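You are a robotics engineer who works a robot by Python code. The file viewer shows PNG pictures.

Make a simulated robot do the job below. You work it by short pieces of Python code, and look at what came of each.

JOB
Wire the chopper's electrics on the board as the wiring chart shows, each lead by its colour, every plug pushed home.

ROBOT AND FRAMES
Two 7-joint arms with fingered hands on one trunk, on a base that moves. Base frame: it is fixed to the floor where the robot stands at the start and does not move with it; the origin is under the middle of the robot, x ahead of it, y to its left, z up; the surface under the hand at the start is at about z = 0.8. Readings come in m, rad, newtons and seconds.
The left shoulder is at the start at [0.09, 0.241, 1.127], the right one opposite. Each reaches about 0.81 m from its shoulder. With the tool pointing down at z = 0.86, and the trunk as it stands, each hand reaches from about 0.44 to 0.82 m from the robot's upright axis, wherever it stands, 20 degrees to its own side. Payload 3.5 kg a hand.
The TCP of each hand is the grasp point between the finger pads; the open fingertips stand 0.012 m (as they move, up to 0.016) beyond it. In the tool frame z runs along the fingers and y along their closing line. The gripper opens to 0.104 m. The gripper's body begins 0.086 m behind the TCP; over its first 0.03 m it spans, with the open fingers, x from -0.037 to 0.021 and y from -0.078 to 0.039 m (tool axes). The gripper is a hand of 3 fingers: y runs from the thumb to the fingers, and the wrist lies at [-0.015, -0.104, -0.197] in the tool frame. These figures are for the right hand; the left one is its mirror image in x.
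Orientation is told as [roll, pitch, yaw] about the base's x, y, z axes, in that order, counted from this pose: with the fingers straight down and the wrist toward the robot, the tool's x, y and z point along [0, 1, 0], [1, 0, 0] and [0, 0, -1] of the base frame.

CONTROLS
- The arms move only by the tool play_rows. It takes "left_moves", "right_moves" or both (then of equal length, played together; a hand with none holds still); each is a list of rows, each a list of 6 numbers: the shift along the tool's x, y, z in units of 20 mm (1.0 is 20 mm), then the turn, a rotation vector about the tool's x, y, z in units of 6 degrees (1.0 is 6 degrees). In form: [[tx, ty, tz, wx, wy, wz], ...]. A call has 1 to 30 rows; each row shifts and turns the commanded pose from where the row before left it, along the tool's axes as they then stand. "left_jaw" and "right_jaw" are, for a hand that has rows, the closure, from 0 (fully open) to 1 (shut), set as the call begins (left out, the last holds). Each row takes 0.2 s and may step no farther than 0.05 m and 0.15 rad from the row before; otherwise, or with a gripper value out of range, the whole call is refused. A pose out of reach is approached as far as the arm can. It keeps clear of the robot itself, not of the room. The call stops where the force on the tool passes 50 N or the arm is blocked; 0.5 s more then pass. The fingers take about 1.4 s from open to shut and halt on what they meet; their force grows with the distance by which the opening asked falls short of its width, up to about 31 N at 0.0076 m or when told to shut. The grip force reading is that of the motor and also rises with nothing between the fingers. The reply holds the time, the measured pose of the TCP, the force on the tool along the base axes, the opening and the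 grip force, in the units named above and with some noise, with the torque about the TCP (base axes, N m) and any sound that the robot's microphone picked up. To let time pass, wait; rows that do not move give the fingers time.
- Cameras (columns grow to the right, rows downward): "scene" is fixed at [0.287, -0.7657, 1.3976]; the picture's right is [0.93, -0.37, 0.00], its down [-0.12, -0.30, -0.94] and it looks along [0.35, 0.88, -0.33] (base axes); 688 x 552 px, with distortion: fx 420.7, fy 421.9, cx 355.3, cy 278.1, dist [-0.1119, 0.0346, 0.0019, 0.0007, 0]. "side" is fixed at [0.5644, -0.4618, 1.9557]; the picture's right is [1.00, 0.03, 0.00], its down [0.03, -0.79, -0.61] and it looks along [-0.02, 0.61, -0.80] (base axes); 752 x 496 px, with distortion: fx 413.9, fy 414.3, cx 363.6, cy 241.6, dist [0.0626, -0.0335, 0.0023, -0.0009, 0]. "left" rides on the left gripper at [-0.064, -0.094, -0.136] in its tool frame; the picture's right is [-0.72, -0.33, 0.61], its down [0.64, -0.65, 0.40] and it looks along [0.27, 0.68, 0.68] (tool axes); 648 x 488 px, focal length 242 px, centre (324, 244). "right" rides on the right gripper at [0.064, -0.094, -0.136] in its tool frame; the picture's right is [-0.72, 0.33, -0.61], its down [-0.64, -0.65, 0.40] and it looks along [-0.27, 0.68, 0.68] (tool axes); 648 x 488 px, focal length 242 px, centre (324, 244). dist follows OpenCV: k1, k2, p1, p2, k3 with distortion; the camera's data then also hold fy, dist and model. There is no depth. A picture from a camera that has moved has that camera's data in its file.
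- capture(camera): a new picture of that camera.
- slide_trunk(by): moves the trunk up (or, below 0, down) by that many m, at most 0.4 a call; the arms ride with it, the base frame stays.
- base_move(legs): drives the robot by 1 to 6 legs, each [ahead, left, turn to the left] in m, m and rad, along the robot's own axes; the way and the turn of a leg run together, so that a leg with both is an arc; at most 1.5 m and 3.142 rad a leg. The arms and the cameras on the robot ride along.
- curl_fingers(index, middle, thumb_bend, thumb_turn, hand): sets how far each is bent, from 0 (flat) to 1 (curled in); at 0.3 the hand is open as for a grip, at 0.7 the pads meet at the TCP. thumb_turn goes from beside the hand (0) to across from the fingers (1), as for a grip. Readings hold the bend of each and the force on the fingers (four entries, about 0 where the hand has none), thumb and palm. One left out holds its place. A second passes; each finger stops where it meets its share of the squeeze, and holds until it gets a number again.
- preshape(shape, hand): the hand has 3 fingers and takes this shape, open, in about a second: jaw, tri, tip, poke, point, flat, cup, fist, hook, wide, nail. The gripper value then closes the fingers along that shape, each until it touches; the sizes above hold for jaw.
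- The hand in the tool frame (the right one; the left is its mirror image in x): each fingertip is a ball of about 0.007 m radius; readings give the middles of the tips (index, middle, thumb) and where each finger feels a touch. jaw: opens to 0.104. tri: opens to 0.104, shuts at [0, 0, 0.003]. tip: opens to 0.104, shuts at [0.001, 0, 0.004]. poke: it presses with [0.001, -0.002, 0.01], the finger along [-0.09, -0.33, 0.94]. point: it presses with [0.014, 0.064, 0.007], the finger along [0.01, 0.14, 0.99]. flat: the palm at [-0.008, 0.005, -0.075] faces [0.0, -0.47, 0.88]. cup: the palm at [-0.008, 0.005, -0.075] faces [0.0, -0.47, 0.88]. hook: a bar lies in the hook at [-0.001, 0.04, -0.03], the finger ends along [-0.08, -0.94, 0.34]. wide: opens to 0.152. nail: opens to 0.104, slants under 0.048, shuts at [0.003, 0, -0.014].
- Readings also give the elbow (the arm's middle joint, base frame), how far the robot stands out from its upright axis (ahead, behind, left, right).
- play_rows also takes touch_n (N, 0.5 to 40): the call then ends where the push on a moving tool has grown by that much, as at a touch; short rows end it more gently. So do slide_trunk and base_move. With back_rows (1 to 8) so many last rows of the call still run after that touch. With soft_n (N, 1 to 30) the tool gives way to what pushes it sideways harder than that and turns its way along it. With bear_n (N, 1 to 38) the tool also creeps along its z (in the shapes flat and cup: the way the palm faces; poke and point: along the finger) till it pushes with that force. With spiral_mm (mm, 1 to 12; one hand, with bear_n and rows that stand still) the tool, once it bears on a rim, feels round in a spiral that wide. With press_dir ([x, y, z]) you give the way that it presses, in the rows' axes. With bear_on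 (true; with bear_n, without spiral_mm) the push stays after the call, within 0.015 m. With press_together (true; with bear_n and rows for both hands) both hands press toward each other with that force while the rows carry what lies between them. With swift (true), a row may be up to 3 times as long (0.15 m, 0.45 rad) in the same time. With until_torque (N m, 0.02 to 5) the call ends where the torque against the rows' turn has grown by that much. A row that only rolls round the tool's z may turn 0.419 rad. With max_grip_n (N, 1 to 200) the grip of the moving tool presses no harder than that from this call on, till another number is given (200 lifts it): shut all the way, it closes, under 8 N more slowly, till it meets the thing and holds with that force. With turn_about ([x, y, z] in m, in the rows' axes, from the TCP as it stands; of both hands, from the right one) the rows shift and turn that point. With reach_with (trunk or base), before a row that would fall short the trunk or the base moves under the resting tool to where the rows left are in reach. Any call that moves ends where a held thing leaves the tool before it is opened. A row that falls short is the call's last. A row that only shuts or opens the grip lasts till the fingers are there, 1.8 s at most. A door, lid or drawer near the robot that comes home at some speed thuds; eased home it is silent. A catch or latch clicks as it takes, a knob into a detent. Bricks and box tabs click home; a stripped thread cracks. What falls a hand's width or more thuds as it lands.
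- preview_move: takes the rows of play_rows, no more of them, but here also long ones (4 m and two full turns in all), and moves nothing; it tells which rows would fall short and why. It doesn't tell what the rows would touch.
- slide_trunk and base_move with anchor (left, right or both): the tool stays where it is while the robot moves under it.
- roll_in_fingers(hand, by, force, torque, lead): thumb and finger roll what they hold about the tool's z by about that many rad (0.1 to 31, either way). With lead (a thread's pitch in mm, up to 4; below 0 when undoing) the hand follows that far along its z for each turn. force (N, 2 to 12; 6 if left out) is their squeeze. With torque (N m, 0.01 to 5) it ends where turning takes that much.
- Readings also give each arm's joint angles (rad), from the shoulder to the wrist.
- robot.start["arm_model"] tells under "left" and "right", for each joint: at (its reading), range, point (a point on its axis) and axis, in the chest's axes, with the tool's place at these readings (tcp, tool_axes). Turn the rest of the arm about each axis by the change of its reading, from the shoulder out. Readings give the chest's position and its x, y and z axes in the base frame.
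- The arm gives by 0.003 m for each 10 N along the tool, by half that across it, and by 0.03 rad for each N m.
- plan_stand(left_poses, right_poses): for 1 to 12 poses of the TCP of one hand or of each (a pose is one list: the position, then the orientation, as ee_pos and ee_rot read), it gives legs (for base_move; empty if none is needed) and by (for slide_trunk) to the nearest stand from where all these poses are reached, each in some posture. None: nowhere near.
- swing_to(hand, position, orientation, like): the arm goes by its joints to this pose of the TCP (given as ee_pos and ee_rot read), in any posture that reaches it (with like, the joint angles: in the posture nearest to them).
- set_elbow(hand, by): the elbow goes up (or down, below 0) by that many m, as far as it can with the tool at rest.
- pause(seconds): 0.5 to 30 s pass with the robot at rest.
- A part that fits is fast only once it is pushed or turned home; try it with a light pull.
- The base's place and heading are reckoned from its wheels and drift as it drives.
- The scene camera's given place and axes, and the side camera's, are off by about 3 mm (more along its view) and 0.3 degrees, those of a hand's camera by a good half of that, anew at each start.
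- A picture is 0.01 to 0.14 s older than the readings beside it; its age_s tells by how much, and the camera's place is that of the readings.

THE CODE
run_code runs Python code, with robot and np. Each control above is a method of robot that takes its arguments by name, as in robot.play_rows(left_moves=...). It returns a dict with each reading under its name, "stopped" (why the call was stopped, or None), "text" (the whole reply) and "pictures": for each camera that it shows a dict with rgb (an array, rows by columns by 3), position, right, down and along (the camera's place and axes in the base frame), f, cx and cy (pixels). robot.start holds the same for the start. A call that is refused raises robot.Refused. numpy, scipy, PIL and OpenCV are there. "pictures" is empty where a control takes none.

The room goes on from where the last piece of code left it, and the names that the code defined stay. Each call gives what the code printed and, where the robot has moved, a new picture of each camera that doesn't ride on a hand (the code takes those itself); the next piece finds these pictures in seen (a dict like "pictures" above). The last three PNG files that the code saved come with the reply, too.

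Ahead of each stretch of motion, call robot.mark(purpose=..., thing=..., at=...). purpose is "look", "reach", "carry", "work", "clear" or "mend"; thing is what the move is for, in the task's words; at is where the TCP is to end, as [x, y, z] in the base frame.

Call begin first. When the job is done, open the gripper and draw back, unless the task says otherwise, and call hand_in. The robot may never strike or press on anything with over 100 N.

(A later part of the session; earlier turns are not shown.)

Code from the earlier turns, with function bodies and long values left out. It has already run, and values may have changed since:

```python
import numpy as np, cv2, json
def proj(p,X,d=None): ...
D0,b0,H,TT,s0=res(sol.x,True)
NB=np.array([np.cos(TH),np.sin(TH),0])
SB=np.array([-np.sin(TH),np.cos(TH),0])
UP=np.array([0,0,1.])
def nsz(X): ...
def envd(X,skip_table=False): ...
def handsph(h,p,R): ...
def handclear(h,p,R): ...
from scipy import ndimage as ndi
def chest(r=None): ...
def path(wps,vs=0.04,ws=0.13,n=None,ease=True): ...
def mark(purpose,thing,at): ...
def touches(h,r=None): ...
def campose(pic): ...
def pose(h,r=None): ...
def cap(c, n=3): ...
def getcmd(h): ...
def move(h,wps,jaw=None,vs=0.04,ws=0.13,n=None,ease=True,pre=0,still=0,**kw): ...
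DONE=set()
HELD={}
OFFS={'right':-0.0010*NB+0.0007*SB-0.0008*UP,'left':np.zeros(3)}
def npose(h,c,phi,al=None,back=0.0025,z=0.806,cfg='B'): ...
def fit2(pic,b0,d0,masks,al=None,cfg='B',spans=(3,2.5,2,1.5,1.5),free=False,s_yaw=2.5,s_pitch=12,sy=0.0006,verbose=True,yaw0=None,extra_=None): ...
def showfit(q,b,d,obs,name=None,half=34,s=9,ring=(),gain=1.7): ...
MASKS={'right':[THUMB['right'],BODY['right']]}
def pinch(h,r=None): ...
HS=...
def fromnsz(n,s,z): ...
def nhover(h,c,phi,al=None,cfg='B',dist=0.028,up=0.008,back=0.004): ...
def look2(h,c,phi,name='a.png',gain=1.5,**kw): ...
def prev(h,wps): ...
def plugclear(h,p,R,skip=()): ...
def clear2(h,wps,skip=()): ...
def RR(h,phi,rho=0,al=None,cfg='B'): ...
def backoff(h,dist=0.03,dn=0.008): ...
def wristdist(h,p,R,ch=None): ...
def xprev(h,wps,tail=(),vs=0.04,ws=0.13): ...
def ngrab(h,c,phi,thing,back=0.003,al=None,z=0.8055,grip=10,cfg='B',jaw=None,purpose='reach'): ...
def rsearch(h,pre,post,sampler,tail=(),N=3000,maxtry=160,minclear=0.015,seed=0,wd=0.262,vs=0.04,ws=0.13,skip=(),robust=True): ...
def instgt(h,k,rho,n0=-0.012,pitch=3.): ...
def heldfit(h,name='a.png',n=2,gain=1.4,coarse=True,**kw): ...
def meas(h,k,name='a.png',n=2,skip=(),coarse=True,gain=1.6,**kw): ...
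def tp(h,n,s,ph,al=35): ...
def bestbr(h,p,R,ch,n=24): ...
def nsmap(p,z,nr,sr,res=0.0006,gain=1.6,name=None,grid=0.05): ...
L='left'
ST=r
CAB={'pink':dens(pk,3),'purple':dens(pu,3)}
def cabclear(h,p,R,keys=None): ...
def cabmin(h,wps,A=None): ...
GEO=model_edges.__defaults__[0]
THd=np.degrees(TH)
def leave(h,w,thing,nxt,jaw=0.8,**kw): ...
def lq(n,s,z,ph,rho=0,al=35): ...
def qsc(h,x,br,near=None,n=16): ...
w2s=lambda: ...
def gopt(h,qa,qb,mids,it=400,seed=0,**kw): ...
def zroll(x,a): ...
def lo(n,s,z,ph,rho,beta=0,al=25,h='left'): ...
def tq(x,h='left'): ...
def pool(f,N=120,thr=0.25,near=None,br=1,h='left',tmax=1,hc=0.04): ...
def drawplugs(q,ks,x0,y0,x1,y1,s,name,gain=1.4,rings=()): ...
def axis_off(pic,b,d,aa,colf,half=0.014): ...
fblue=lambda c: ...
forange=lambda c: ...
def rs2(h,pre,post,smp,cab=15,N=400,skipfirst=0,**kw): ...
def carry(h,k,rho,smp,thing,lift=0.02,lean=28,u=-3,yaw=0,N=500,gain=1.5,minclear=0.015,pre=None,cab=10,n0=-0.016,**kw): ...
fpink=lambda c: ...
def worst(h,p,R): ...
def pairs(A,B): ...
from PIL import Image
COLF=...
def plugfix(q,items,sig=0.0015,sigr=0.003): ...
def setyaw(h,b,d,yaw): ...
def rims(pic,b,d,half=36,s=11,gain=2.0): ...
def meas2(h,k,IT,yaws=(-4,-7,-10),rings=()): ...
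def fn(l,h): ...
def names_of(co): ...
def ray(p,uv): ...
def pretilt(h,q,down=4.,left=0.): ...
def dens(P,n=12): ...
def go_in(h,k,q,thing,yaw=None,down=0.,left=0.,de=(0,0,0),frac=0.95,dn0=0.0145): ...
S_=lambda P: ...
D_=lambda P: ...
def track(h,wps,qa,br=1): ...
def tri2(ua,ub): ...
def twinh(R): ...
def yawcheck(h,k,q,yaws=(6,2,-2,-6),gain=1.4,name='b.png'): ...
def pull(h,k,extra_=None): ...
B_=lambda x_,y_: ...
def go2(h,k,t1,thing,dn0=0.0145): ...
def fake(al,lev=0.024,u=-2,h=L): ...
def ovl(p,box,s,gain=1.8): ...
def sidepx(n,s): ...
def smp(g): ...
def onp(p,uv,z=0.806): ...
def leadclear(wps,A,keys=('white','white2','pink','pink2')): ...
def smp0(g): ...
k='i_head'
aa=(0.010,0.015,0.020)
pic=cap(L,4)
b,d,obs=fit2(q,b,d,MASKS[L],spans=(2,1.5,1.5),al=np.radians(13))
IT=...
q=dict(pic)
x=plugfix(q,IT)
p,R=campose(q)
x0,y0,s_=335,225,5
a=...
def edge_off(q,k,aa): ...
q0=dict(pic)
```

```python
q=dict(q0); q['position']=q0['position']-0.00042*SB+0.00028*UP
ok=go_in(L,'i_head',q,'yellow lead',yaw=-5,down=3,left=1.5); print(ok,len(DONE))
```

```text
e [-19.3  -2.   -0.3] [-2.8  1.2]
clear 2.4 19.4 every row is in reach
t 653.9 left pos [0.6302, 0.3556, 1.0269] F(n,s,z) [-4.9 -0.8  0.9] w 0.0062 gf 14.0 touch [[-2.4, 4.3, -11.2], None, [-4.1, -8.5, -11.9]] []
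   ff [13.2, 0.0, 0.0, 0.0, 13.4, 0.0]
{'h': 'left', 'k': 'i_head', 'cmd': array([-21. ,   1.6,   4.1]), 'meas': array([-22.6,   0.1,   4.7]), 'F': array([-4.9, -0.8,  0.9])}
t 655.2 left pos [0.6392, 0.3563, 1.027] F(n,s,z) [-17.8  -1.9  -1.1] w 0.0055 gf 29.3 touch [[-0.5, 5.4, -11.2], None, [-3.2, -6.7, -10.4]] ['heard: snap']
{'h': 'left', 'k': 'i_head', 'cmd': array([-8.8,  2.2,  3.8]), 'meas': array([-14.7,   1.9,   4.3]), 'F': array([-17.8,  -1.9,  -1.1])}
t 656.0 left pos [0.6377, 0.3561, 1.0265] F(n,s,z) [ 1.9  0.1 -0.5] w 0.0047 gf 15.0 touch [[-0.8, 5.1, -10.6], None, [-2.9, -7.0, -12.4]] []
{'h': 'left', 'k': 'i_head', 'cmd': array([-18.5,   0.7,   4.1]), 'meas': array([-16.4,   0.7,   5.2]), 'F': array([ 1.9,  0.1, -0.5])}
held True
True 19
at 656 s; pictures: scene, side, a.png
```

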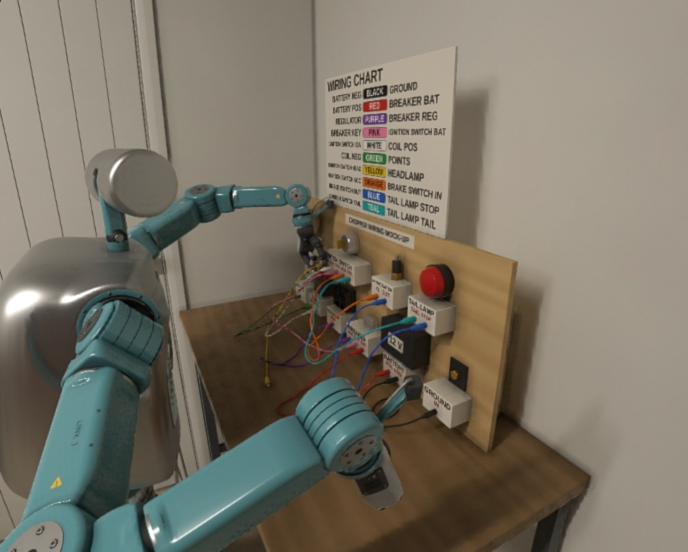

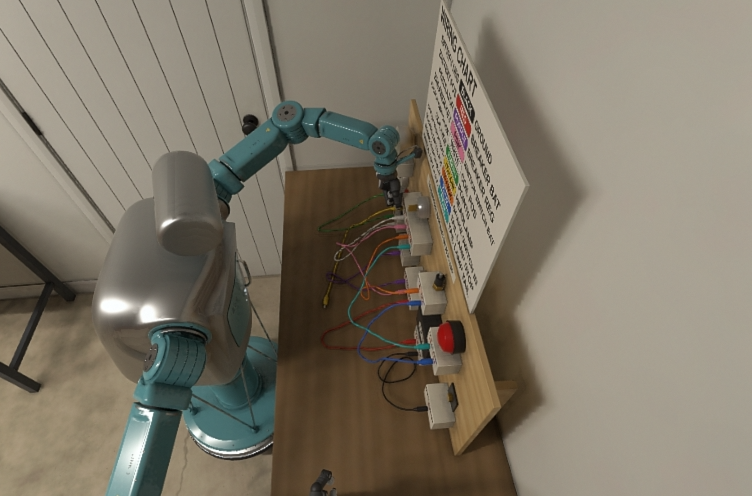

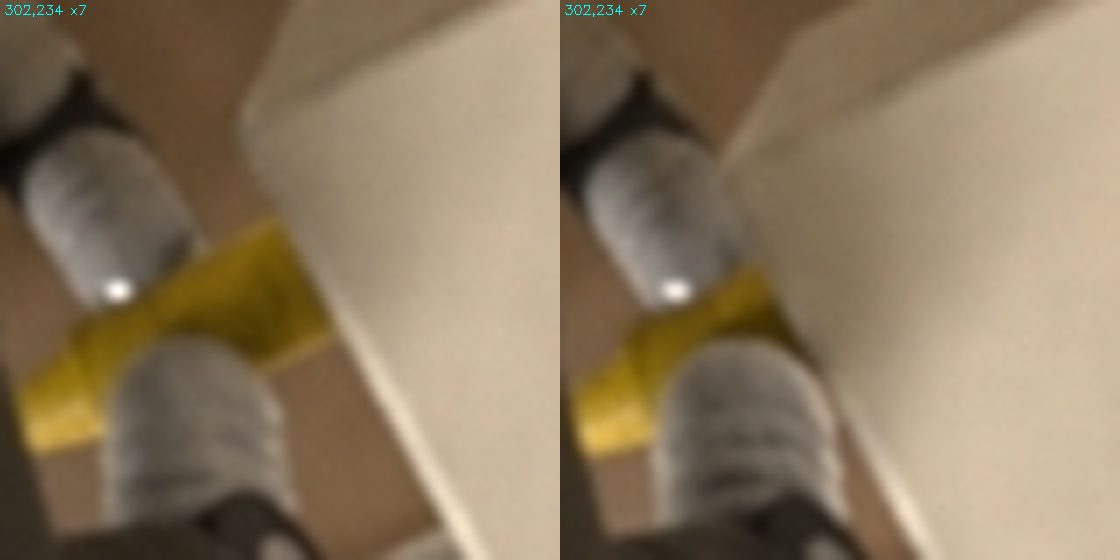

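```python
ps_=cap('side',8); pc_=cap('scene',8); pd_=pc_
a=nsmap(ps_,0.806,(-0.32,-0.12),(0.14,0.42),res=0.00025,gain=1.9,name='b.png',grid=0.02)
Image.fromarray(np.clip(pc_['rgb'][250:410,210:370]*2.0,0,255).astype(np.uint8)).resize((1120,1120),Image.BICUBIC).save('c.png')
ch=chest()
for ph in (-102,-95,-88):
    print(ph,' | '.join('%d '%al+bestbr(L,*tp(L,-0.25,0.212,ph,al)[1],ch,16)+' %.3f'%wristdist(L,*tp(L,-0.25,0.212,ph,al)[1],ch)+' %d'%min(cabclear(L,*tp(L,-0.25,0.212,ph,al)[1]).values()) for al in (6,10,14,18,25,35)))
```

```text
-102 6  0.2/ 0.2 0.272 36 | 10  0.1/ 0.2 0.270 35 | 14  0.1/ 0.2 0.270 33 | 18  0.0/ 0.2 0.270 32 | 25  0.1/ 0.2 0.273 28 | 35  0.2/ 0.3 0.283 14
-95 6  0.2/ 0.2 0.273 34 | 10  0.1/ 0.2 0.270 33 | 14  0.1/ 0.2 0.267 31 | 18 -1.0/ 0.2 0.266 30 | 25 -1.0/ 0.2 0.266 28 | 35  0.1/ 0.2 0.273 15
-88 6  0.3/ 0.3 0.276 33 | 10  0.2/ 0.2 0.271 32 | 14  0.1/ 0.2 0.267 30 | 18  0.0/ 0.2 0.264 29 | 25 -1.0/ 0.2 0.261 26 | 35 -1.0/ 0.2 0.265 15
at 656 s; pictures: b.png, c.png
```

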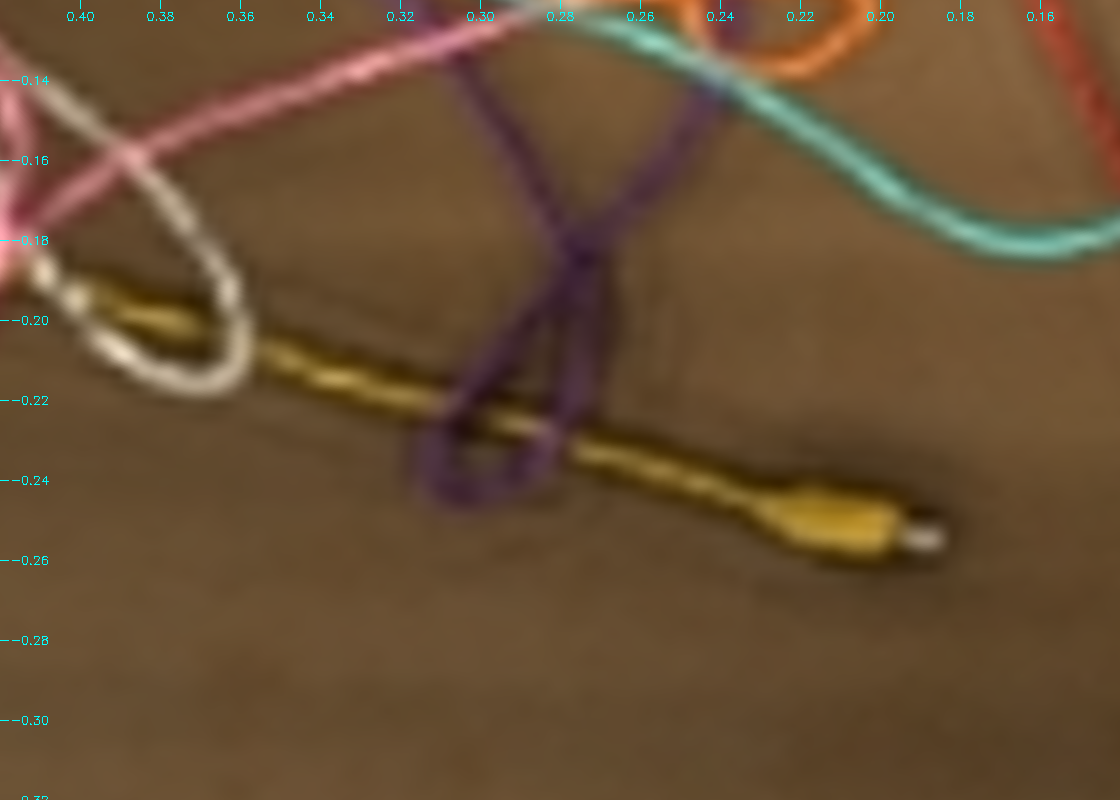

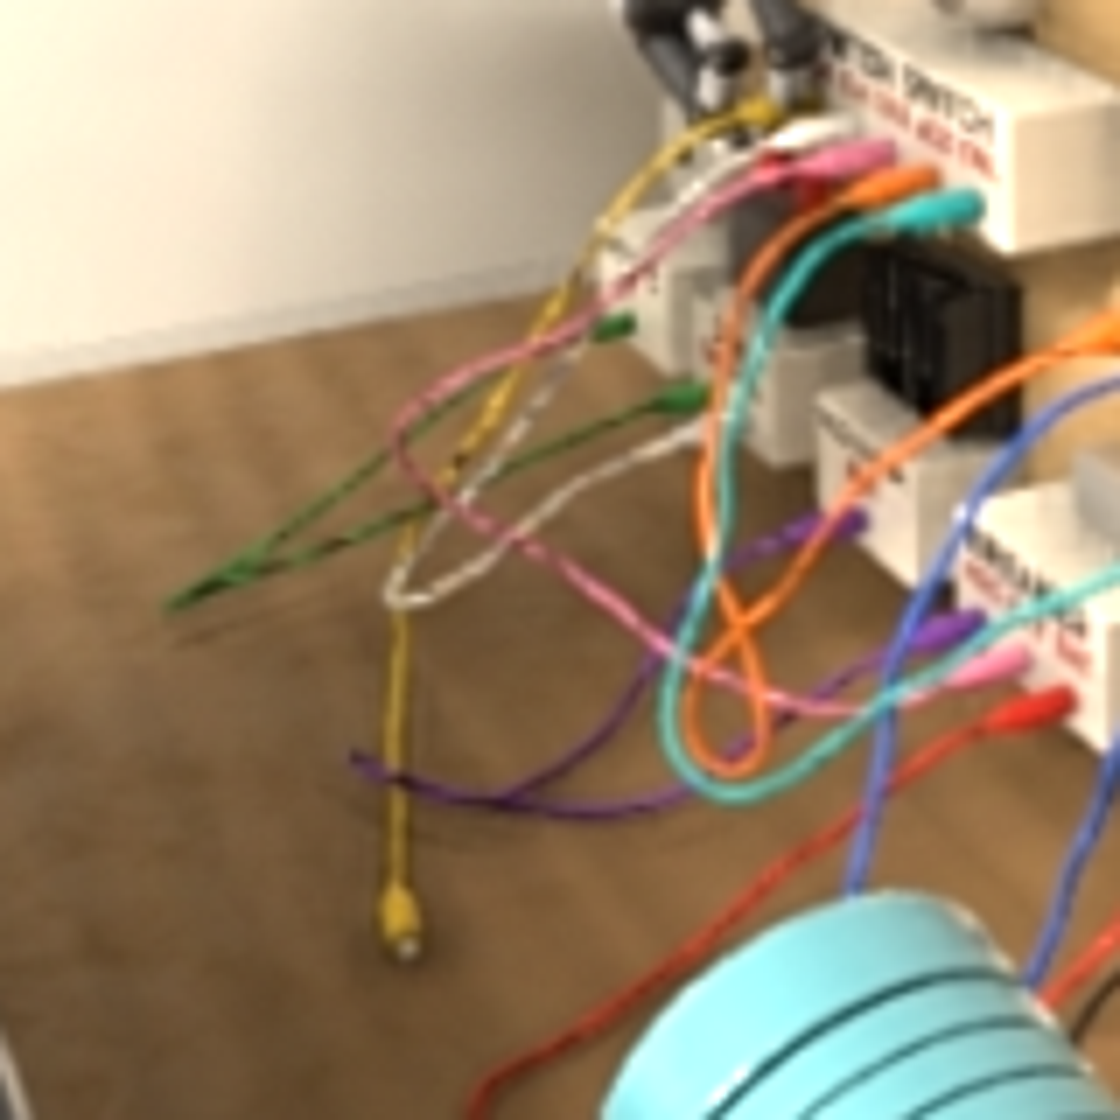

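```python
print('green tip',tri2((210+170/7,250+607/7),sidepx(-0.27,0.497)),'yellow mid',tri2((210+600/7,250+235/7),sidepx(-0.085,0.555)))
CAB['yellow']=dens([(-0.045,0.372,1.032),(-0.085,0.378,1.01),(-0.115,0.395,0.96),(-0.14,0.43,0.89),(-0.16,0.46,0.835),(-0.18,0.44,0.808)])
CAB['green']=dens([(-0.04,0.493,0.858),(-0.15,0.48,0.84),(-0.265,0.475,0.83)]); CAB['green2']=dens([(-0.04,0.6,0.858),(-0.15,0.55,0.84),(-0.265,0.485,0.83)])
CAB['purple2']=dens([(-0.182,0.274,0.812),(-0.22,0.268,0.82),(-0.24,0.278,0.83),(-0.24,0.295,0.834),(-0.215,0.295,0.822),(-0.182,0.274,0.806),(-0.15,0.245,0.806),(-0.1,0.23,0.83)])
c=fromnsz(-0.2535,0.2075,0.806); phi=-99+THd; print(cabclear(L,*getcmd(L)),cabclear(L,*backoff(L)))
def smp(g):
    U_=g.uniform
    return [lq(U_(-0.19,-0.14),U_(0.35,0.40),U_(1.04,1.07),U_(-40,-20),U_(45,55),U_(10,14)),
            lq(U_(-0.275,-0.24),U_(0.26,0.32),U_(0.95,1.0),U_(-75,-55),U_(35,50),U_(8,14)),
            lq(U_(-0.265,-0.245),U_(0.21,0.24),U_(0.87,0.9),U_(-92,-80),U_(14,26),U_(8,13))]
for al_,off in((14,6),(13,8),(12,8),(11,8)):
    alY=np.radians(al_); G_=npose(L,c,phi+off,alY,0.0045,0.8058); Hv=nhover(L,c,phi+off,alY,up=0.012); print(al_,off,'%.2f %.2f'%(qsc(L,G_,1)[0],qsc(L,Hv,1)[0]),wristdist(L,*Hv,ch))
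    w=rs2(L,[backoff(L)],[Hv],smp,cab=15,minclear=0.012,tail=[G_],skip=('i_head',),wd=0.24,maxtry=30)
    if w: break
if w:
    print(clear2(L,w,skip=('i_head',))); print(cabmin(L,w))
    tr=track(L,path([getcmd(L)]+w,ease=False)[::2],np.array(ST['left_joint angles'])); print([round(float(t[0]),2) for t in tr] if tr else None)
```

```text
green tip (array([-0.267,  0.49 ,  0.813]), np.float64(0.0056)) yellow mid (array([-0.096,  0.394,  0.987]), np.float64(0.012))
{'pink': 56, 'purple': 156, 'blue': 290, 'orange': 84, 'teal': 123, 'white': 31, 'green': 170, 'purple2': 253, 'white2': 201, 'pink2': 126, 'green2': 233, 'yellow': 22} {'pink': 81, 'purple': 182, 'blue': 313, 'orange': 111, 'teal': 147, 'white': 53, 'green': 180, 'purple2': 277, 'white2': 212, 'pink2': 140, 'green2': 231, 'yellow': 35}
14 6 0.08 0.13 0.24359030368203677
60 keep off the loops
try 1 rows 19 [([-0.183, 0.345, 1.046], [-42.0, 48.0]), ([-0.25, 0.263, 0.957], [-65.0, 39.0]), ([-0.254, 0.21, 0.859], [-84.0, 24.0])]
[(4, 18), (8, 33), (25, 48), (50, 55), (81, 73), (96, 93), (110, 99), (127, 99), (144, 99), (161, 99), (166, 99), (140, 99), (114, 99), (88, 99), (67, 99), (55, 99), (47, 99), (41, 99), (40, 99), (40, 99)]
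17
[0.49, 0.41, 0.46, 0.46, 0.44, 0.36, 0.35, 0.32, 0.19]
at 656 s; pictures: scene, side
```

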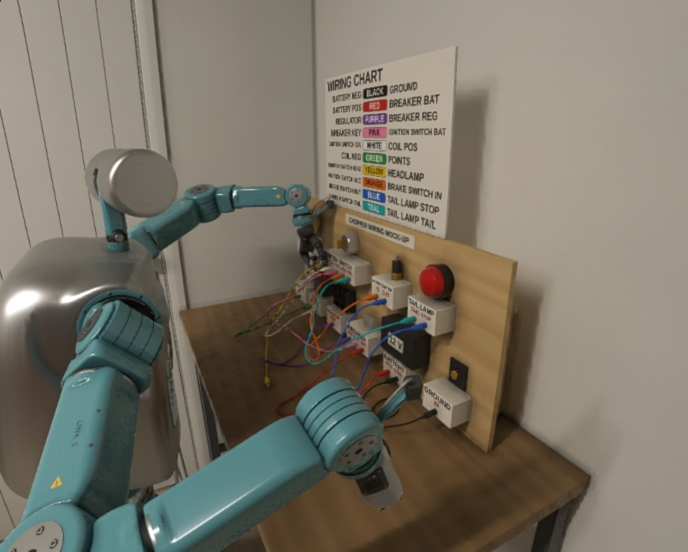

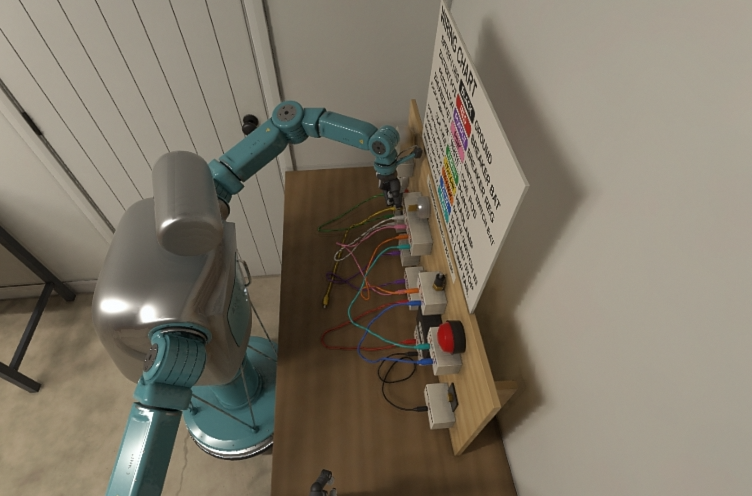

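```python
r=leave(L,w,'yellow lead','yellow lead',jaw=0.80); print(r['stopped'],'short' in r['text'])
if not r['stopped']:
    c,phi,q=look2(L,c,phi); print(nsz(c),phi-THd)
    Image.fromarray(np.clip(q['rgb']*1.4,0,255).astype(np.uint8)).resize((1296,976),Image.BICUBIC).save('b.png')
    for al_,off in ((15,3),(14,3),(14,6),(13,6),(12,6)):
        a_=np.radians(al_); g1=npose(L,c,phi+off,a_,0.0045,0.8203); g2=npose(L,c,phi+off,a_,0.0045,0.8058)
        print(al_,off,prev(L,[g1,g2,(g2[0]+0.02*UP,g2[1])])[0],xprev(L,[g1,g2],[(g2[0]+0.01*UP,g2[1])],vs=0.014)[0],'%.2f'%qsc(L,g2,1)[0])
```

```text
t 661.3 left pos [0.4192, 0.1846, 0.8332] F(n,s,z) [0.2 0.4 0.6] w 0.0211 gf 0.0 touch None []
[1.904, 0.503, -2.19, 2.489, -2.67, 1.304, -0.827]
None False
plug [0.4213 0.1727 0.8062] phi -94.5 pitch 0.2 n 56 mad 0.13
[[-0.25207675  0.20640688  0.80617991]] -101.10932157474053
15 3 True True 0.04
14 3 True True 0.05
14 6 True True 0.07
13 6 True True 0.09
12 6 True True 0.11
at 661 s; pictures: scene, side, a.png, b.png
```

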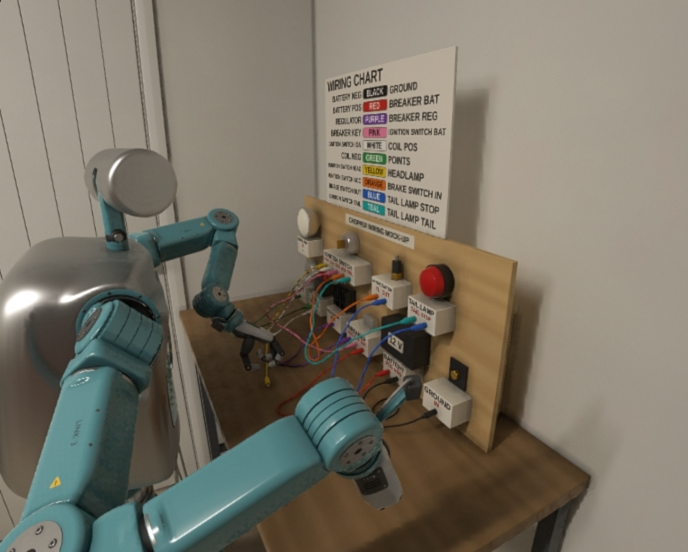

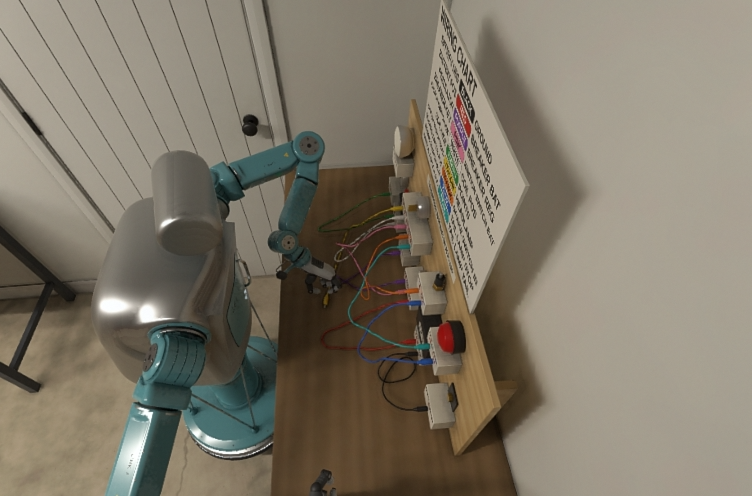

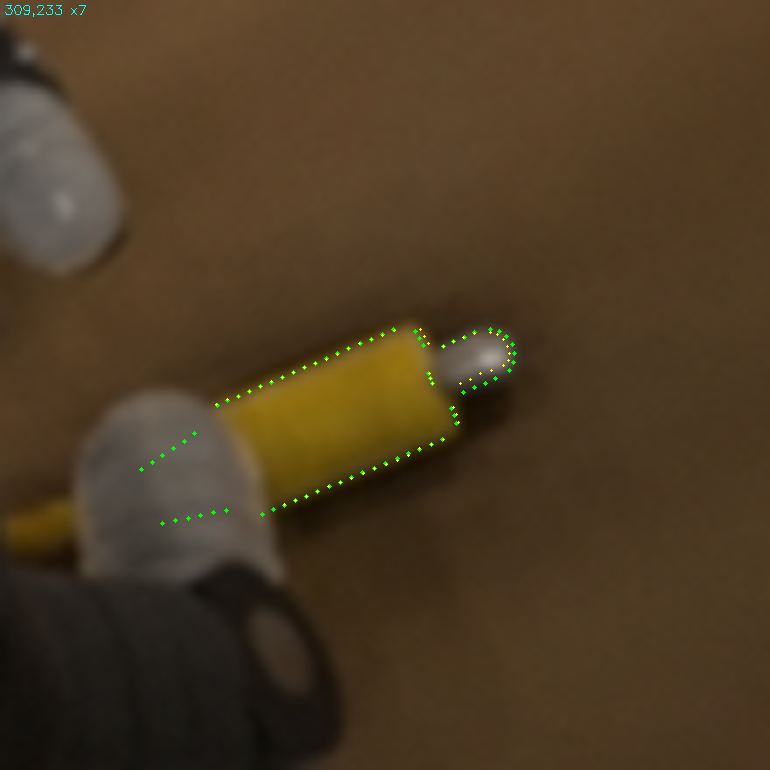

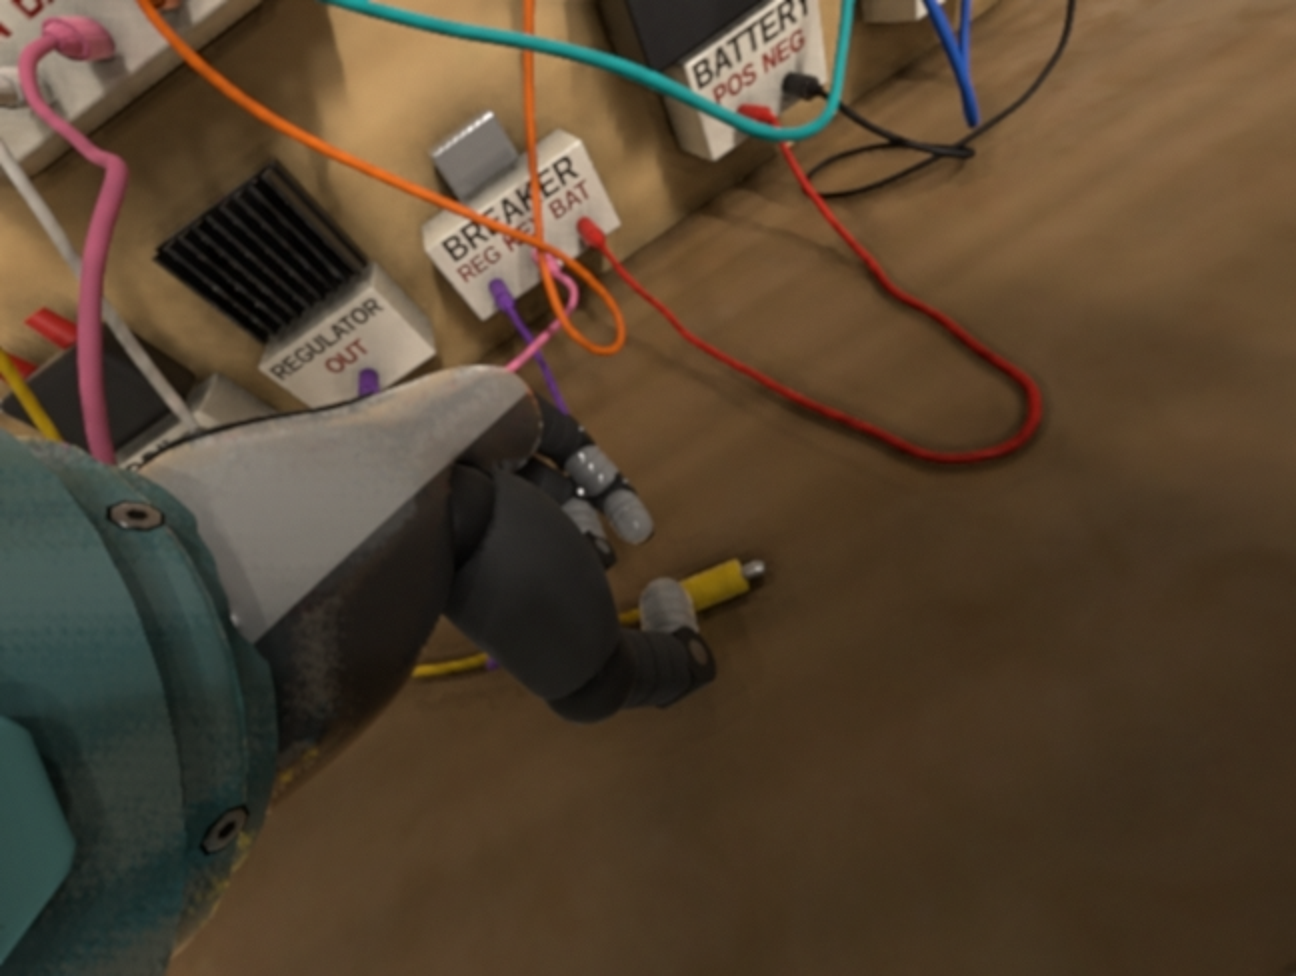

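```python
alY=np.radians(14)
r=ngrab(L,c,phi+4,'yellow lead',back=0.005,z=0.8055,al=alY); print(ST['left_joint angles'])
HELD[L]=fake(13,0.025,-2); b,d=heldfit(L,al=alY,coarse=True); print(b,d)
p_,R_=pose(L); print('ball world',p_+R_@b,'axis',R_@d)
for rho in (62,66,70,74,78):
    x=instgt(L,'headlamp',rho,n0=0.007); x2=instgt(L,'headlamp',rho,n0=0.018); print(rho,bestbr(L,*x,ch,12),bestbr(L,*x2,ch,12),'%.0f'%(handclear(L,*x)*1e3))
```

```text
t 662.8 left pos [0.422, 0.177, 0.7945] F(n,s,z) [ 1.   1.3 -0.1] w 0.0211 gf 0.1 touch None []
   ff [0.0, 0.0, 0.0, 0.1, 0.0, 0.1] pinch z 0.8087
t 664.6 left pos [0.4221, 0.177, 0.7943] F(n,s,z) [ 0.1  1.  -0.4] w 0.0071 gf 10.1 touch [[-2.4, 5.6, -12.0], None, [-3.2, -8.4, -12.9]] []
   ff [7.9, 0.1, 0.0, 0.0, 7.8, 0.1] tips [[-4.1, 9.2, -13.8], [-3.4, -12.8, -16.3]]
[1.765, 0.503, -2.218, 2.386, -2.808, 1.237, -0.904]
ball [-26.   -2.6  -4.4] yaw -1.6 (prior -1.7) pitch -6.3 lever 24.5 u -2.0 dy -0.1 n 52 mad 0.31 
[-0.02597512 -0.00257294 -0.00435315] [-0.93762188 -0.02821167  0.34651018]
ball world [0.41996866 0.15259151 0.804873  ] axis [-0.03295899 -0.99354566 -0.10853909]
62  0.4/ 0.4  0.3/ 0.3 -1
66  0.5/ 0.5  0.4/ 0.4 9
70  0.5/ 0.5  0.4/ 0.4 10
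74  0.5/ 0.5  0.5/ 0.5 10
78  0.5/ 0.5  0.5/ 0.5 10
at 665 s; pictures: scene, side, a.png
```

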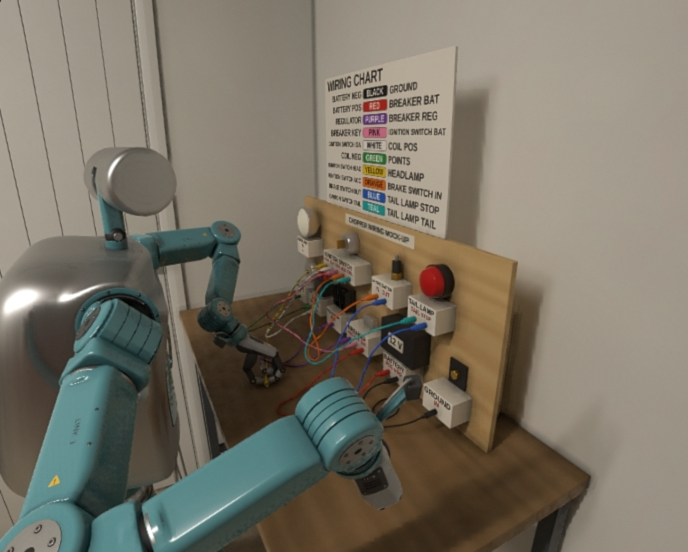

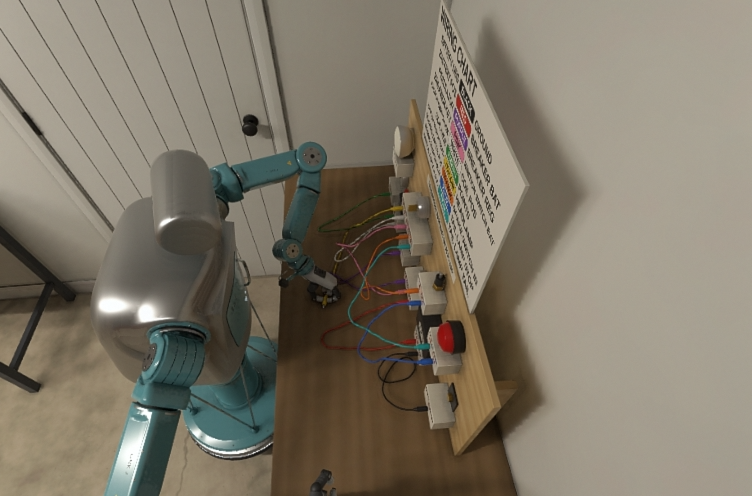

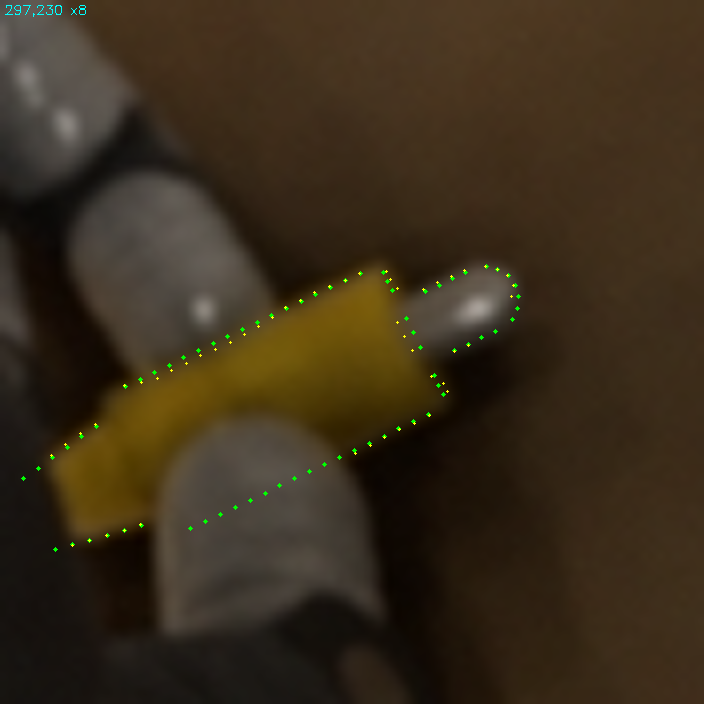

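```python
HELD[L]=setyaw(L,b,d,-5); print(HELD[L],np.degrees(np.arcsin(HELD[L][1][2])))
HOOK=fromnsz(-0.175,0.45,0.812)
p0,Ra=getcmd(L); pre=[(p0+0.016*UP-0.002*NB,RR(L,phi+4,5,np.radians(13)))]
rho=73; tgt=instgt(L,'headlamp',rho,n0=-0.02); post=[(tgt[0]-0.03*NB,tgt[1]),tgt]
print('home',handclear(L,tgt[0]+0.027*NB,tgt[1]),plugclear(L,tgt[0]+0.027*NB,tgt[1]),min(cabclear(L,tgt[0]+0.027*NB,tgt[1]).values()),qsc(L,(tgt[0]+0.038*NB,tgt[1]),1))
X,r_=handsph(L,tgt[0]+0.027*NB,tgt[1]); cl=envd(X)-r_; 
for i in np.argsort(cl)[:8]: print(HS[i].round(3),nsz(X[i])[0].round(3),round(cl[i]*1e3,1))
def smp0(g):
    U_=g.uniform
    return [lq(U_(-0.285,-0.26),U_(0.21,0.25),U_(0.845,0.885),U_(-95,-78),U_(22,36),U_(8,14)),
            lq(U_(-0.29,-0.25),U_(0.34,0.42),U_(0.92,0.98),U_(-72,-50),U_(50,62),U_(8,14)),
            lq(U_(-0.2,-0.14),U_(0.51,0.56),U_(1.0,1.03),U_(-32,-12),U_(64,74),U_(10,14))]
g=np.random.default_rng(1); good=[]
for i in range(200):
    v=smp0(g); lc=leadclear(v+[post[0]],pre[0]).min()
    if lc>0.02 and cabmin(L,v+[post[0]],A=pre[0])>=15: good.append(v)
print(len(good))
it=iter(good); w=rsearch(L,pre,post,lambda g:next(it),N=len(good),tail=[(tgt[0]+0.038*NB,tgt[1])],minclear=0.012,wd=0.245)
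if w:
    print(clear2(L,w),cabmin(L,w)); print((leadclear(w[1:],w[0])*1e3).round())
    tr=track(L,path([getcmd(L)]+w,ease=False)[::2],np.array(ST['left_joint angles'])); print([round(float(t[0]),2) for t in tr] if tr else None)
```

```text
(array([-0.02657888, -0.00402462, -0.00644344]), array([-0.96133802, -0.08722391,  0.26119188])) 15.140796101917731
home 0.0077078688464544826 0.1272504978689294 133 (np.float64(0.302977142248276), array([ 1.98166089,  0.85598959, -1.78769827,  0.65297714, -0.82696327,
        1.59775501, -1.4724682 ]))
[ 0.    -0.04  -0.065  0.022] [-0.03   0.595  1.087] 7.7
[ 0.002 -0.023 -0.017  0.008] [-0.016  0.557  1.056] 8.8
[ 0.001 -0.033 -0.019  0.008] [-0.017  0.555  1.066] 8.8
[ 0.    -0.04  -0.037  0.009] [-0.022  0.569  1.078] 13.4
[ 0.004  0.026 -0.017  0.008] [-0.019  0.571  1.009] 13.6
[ 0.064 -0.094 -0.136  0.026] [0.018 0.662 1.159] 16.0
[-0.003  0.025 -0.065  0.021] [-0.038  0.613  1.025] 17.3
[ 0.004  0.033 -0.025  0.008] [-0.021  0.581  1.005] 17.6
17
try 1 rows 21 [([-0.278, 0.224, 0.865], [-85.0, 28.0]), ([-0.298, 0.406, 0.917], [-72.0, 57.0]), ([-0.176, 0.512, 1.016], [-38.0, 70.0])]
[(0, 99), (9, 99), (23, 99), (37, 99), (50, 99), (61, 99), (69, 99), (76, 99), (81, 99), (86, 99), (92, 99), (104, 99), (123, 99), (144, 99), (119, 99), (92, 99), (72, 99), (57, 99), (46, 99), (40, 99), (30, 99), (24, 99)] 16
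[62. 58. 54. 50. 47. 44. 42. 40. 40. 41. 44. 50. 56. 64. 72. 81. 90. 95.
 95. 95. 95. 95. 95. 95. 95. 95. 95. 95. 95. 95. 95. 95. 94. 93. 93. 92.
 91. 91. 89. 88. 87. 85. 83. 81. 79. 76.]
[0.06, 0.22, 0.24, 0.23, 0.26, 0.37, 0.16, 0.31, 0.45, 0.51, 0.52]
at 665 s; pictures: scene, side
```

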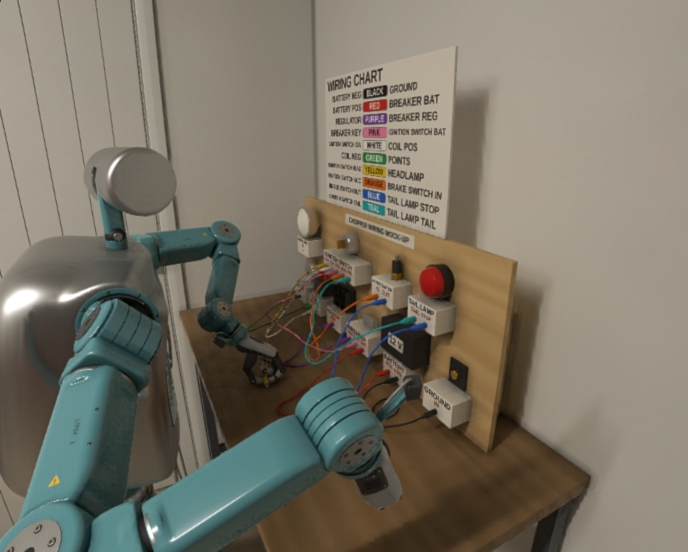

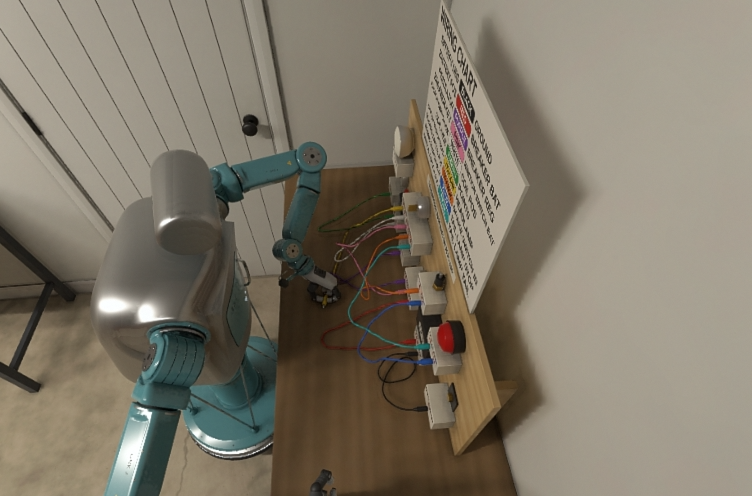

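```python
k='headlamp'; mark('carry','yellow lead',tgt[0]); r=move(L,w,max_grip_n=10); print(r['stopped'],ST['left_joint angles'])
if not r['stopped'] and touches(L) is not None:
    e,q,o=meas(L,k,gain=1.3,al=np.radians(13))
    Image.fromarray(np.clip(q['rgb']*1.2,0,255).astype(np.uint8)).resize((1296,976),Image.BICUBIC).save('c.png')
    yawcheck(L,k,q,yaws=(0,-3,-6,-9),gain=1.3)
```

```text
t 669.3 left pos [0.589, 0.538, 1.0281] F(n,s,z) [-0.7  0.2  0.4] w 0.0069 gf 10.0 touch [[-3.4, 4.9, -13.1], None, [-3.0, -7.2, -13.9]] []
None [2.129, 1.042, -1.972, 0.991, -0.766, 1.487, -1.396]
no holes seen
ball [-26.8  -4.6  -8.1] yaw -6.9 (prior -1.6) pitch 3.5 lever 24.1 u -2.7 dy 0.1 n 53 mad 0.20 
ball-hole [-20.7   1.9   1.2] axis s,z deg [4.7 3.3]
0 [-21.   -1.4  -2.8] [-3.1 -6.2]
-3 [-20.9   0.   -1.1] [ 0.3 -2. ]
-6 [-20.7   1.5   0.7] [3.7 2.1]
-9 [-20.6   2.9   2.5] [7.1 6.3]
at 669 s; pictures: scene, side, a.png, c.png, b.png
```

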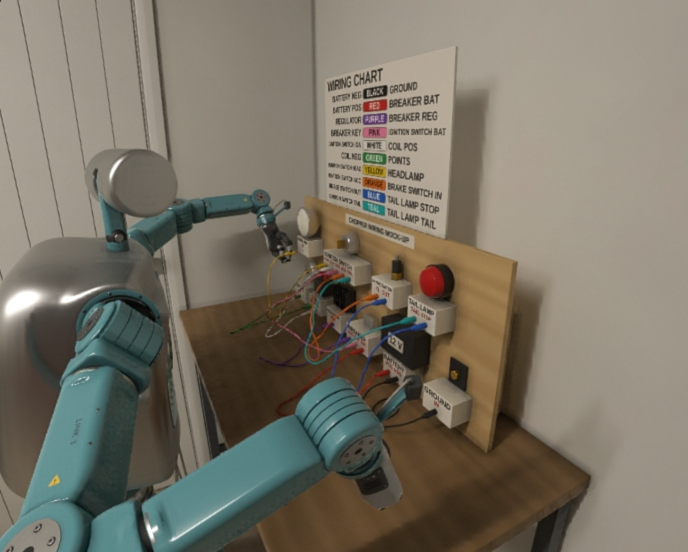

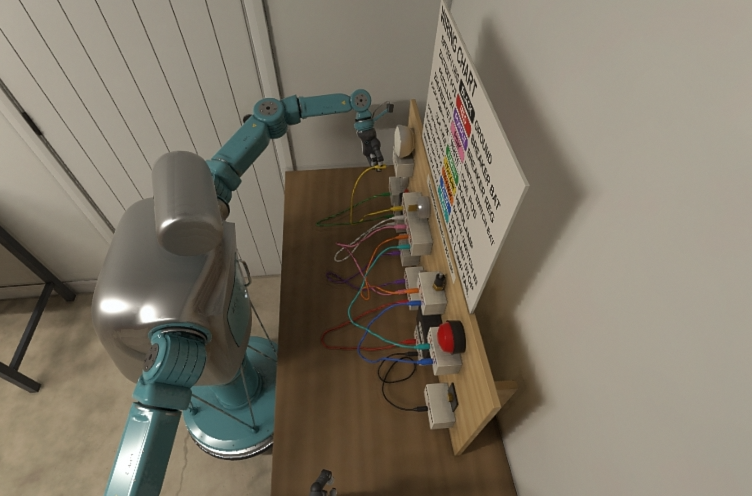

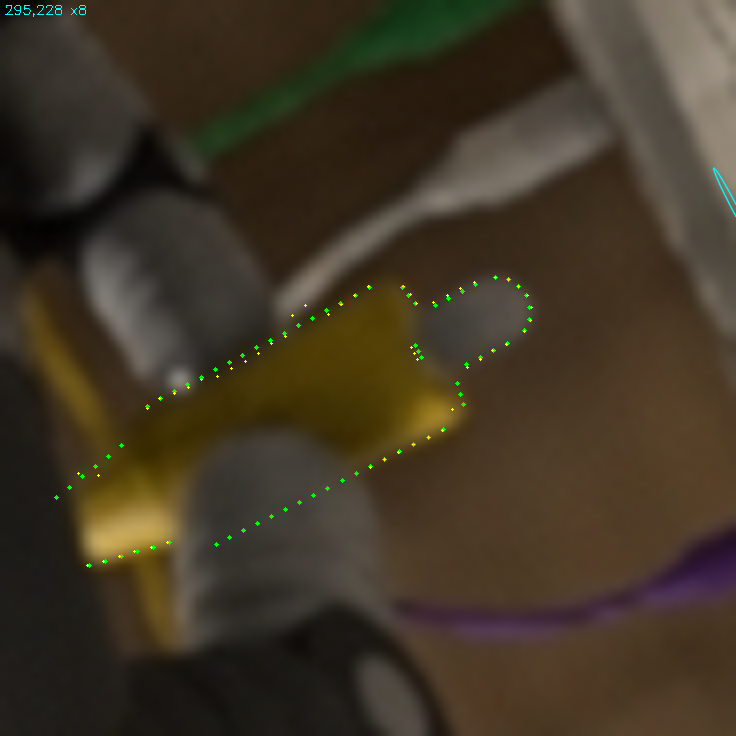

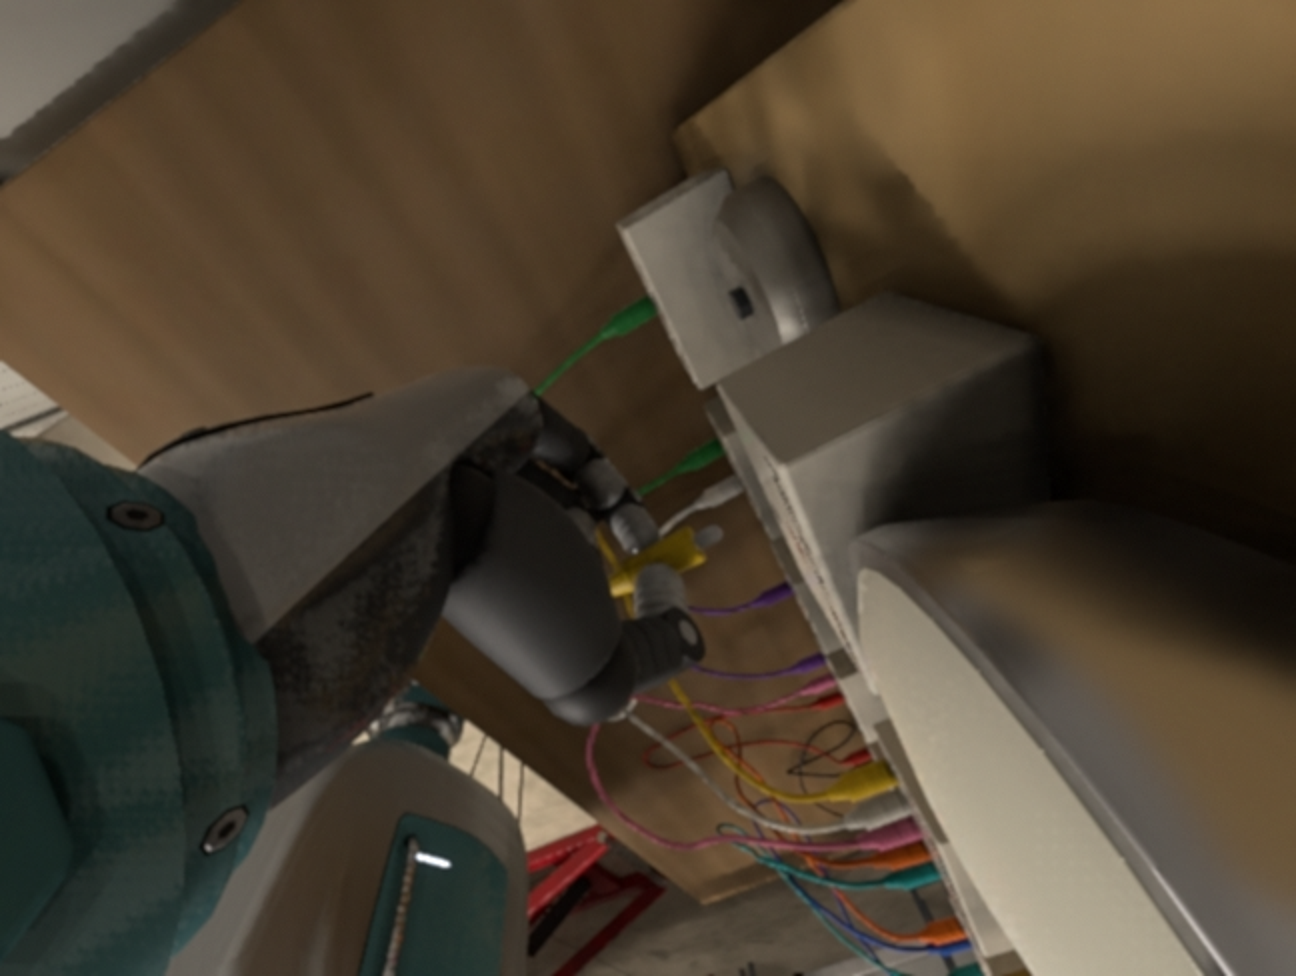

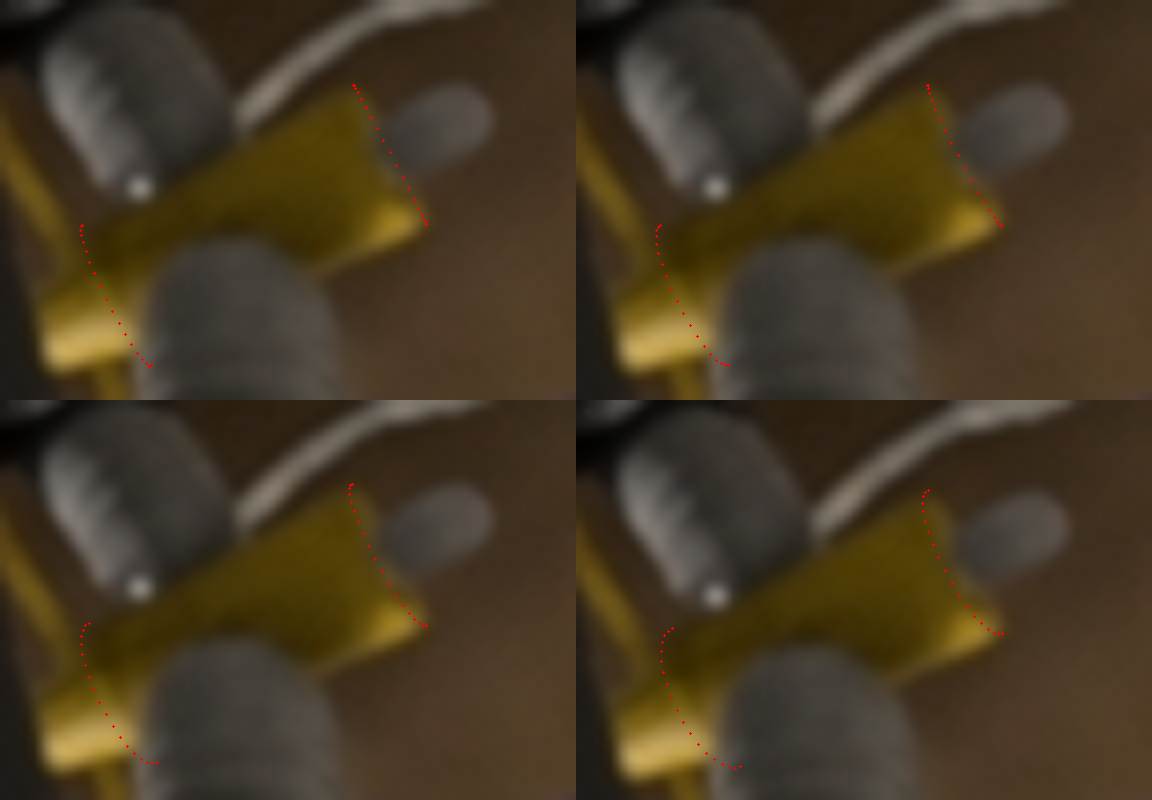

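```python
pic=cap(L,6); q0=dict(pic); q0['position']=np.array(pic['position'])+0.5*OFFS[L]
print('cam',nsz(q0['position']),'q-q0',(nsz(q['position'])-nsz(q0['position']))*1e3)
for j in('points','c_neg','c_pos','reg','k_reg','i_head'):
    o_,nr=edge_off(q0,j,(0.006,0.010,0.014,0.018,0.022)); print(j,(o_[:,0]*1e3).round(1),(o_[:,1]*1e3).round(1),np.round([nr@SB,nr[2]],2), nsz(H[j])[0].round(4),'%.3f'%np.linalg.norm(H[j]-q0['position']))
print(nsz(H['headlamp']))
x0,y0,s_=295,70,4; a=np.ascontiguousarray(cv2.resize(np.clip(q0['rgb'][y0:y0+300,x0:x0+240]*1.7,0,255).astype(np.uint8),None,fx=s_,fy=s_,interpolation=cv2.INTER_CUBIC)); Image.fromarray(a).save('a.png')
pc_=cap('scene',12); u=proj(pc_,H['headlamp'][None])[0]; print(u); x1,y1=int(u[0])-40,int(u[1])-30
a=np.ascontiguousarray(cv2.resize(np.clip(pc_['rgb'][y1:y1+60,x1:x1+80]*1.2,0,255).astype(np.uint8),None,fx=14,fy=14,interpolation=cv2.INTER_CUBIC))
for j in('headlamp','i_head','i_ign','points'):
    v=proj(pc_,H[j][None])[0]; cv2.circle(a,(int((v[0]-x1+.5)*14),int((v[1]-y1+.5)*14)),2,(0,255,0),-1)
Image.fromarray(a).save('b.png')
```

```text
cam [[-0.01002575  0.66493275  1.15795   ]] q-q0 [[ 0.00538908 -1.23368533  0.39161636]]
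points [1.4 1.6 1.9 1.7 1.9] [12.4 12.4 12.4 12.1 12.4] [-0.98  0.21] [-0.     0.6    0.859] 0.306
c_neg [2.6 2.6 3.1 3.1 3.1] [12.2 12.4 12.2 12.5 12.5] [-0.87  0.5 ] [-0.      0.4933  0.859 ] 0.345
c_pos [1.  1.2 1.4 1.5 1.4] [15.2 15.  15.  15.2 15.1] [-0.82  0.57] [-0.      0.4573  0.859 ] 0.364
reg [-0.5  2.2  2.2  2.4  1.9] [ 7.1 12.3 12.5 13.8 12.6] [-0.67  0.74] [-0.      0.3352  0.859 ] 0.445
k_reg [ 0.2  0.1 -0.7 -0.7  1.7] [ 8.5  9.7  8.   7.7 12.5] [-0.56  0.83] [-0.      0.2265  0.859 ] 0.531
i_head [ 2.5 -0.1  1.1 -0.1 -0.3] [13.1 17.4 14.7 17.6 17.6] [-0.39  0.92] [-0.      0.3722  1.0336] 0.318
[[-4.45417512e-17  5.60083977e-01  1.03364340e+00]]
[302.18378057 250.16609619]
at 669 s; pictures: a.png, b.png
```

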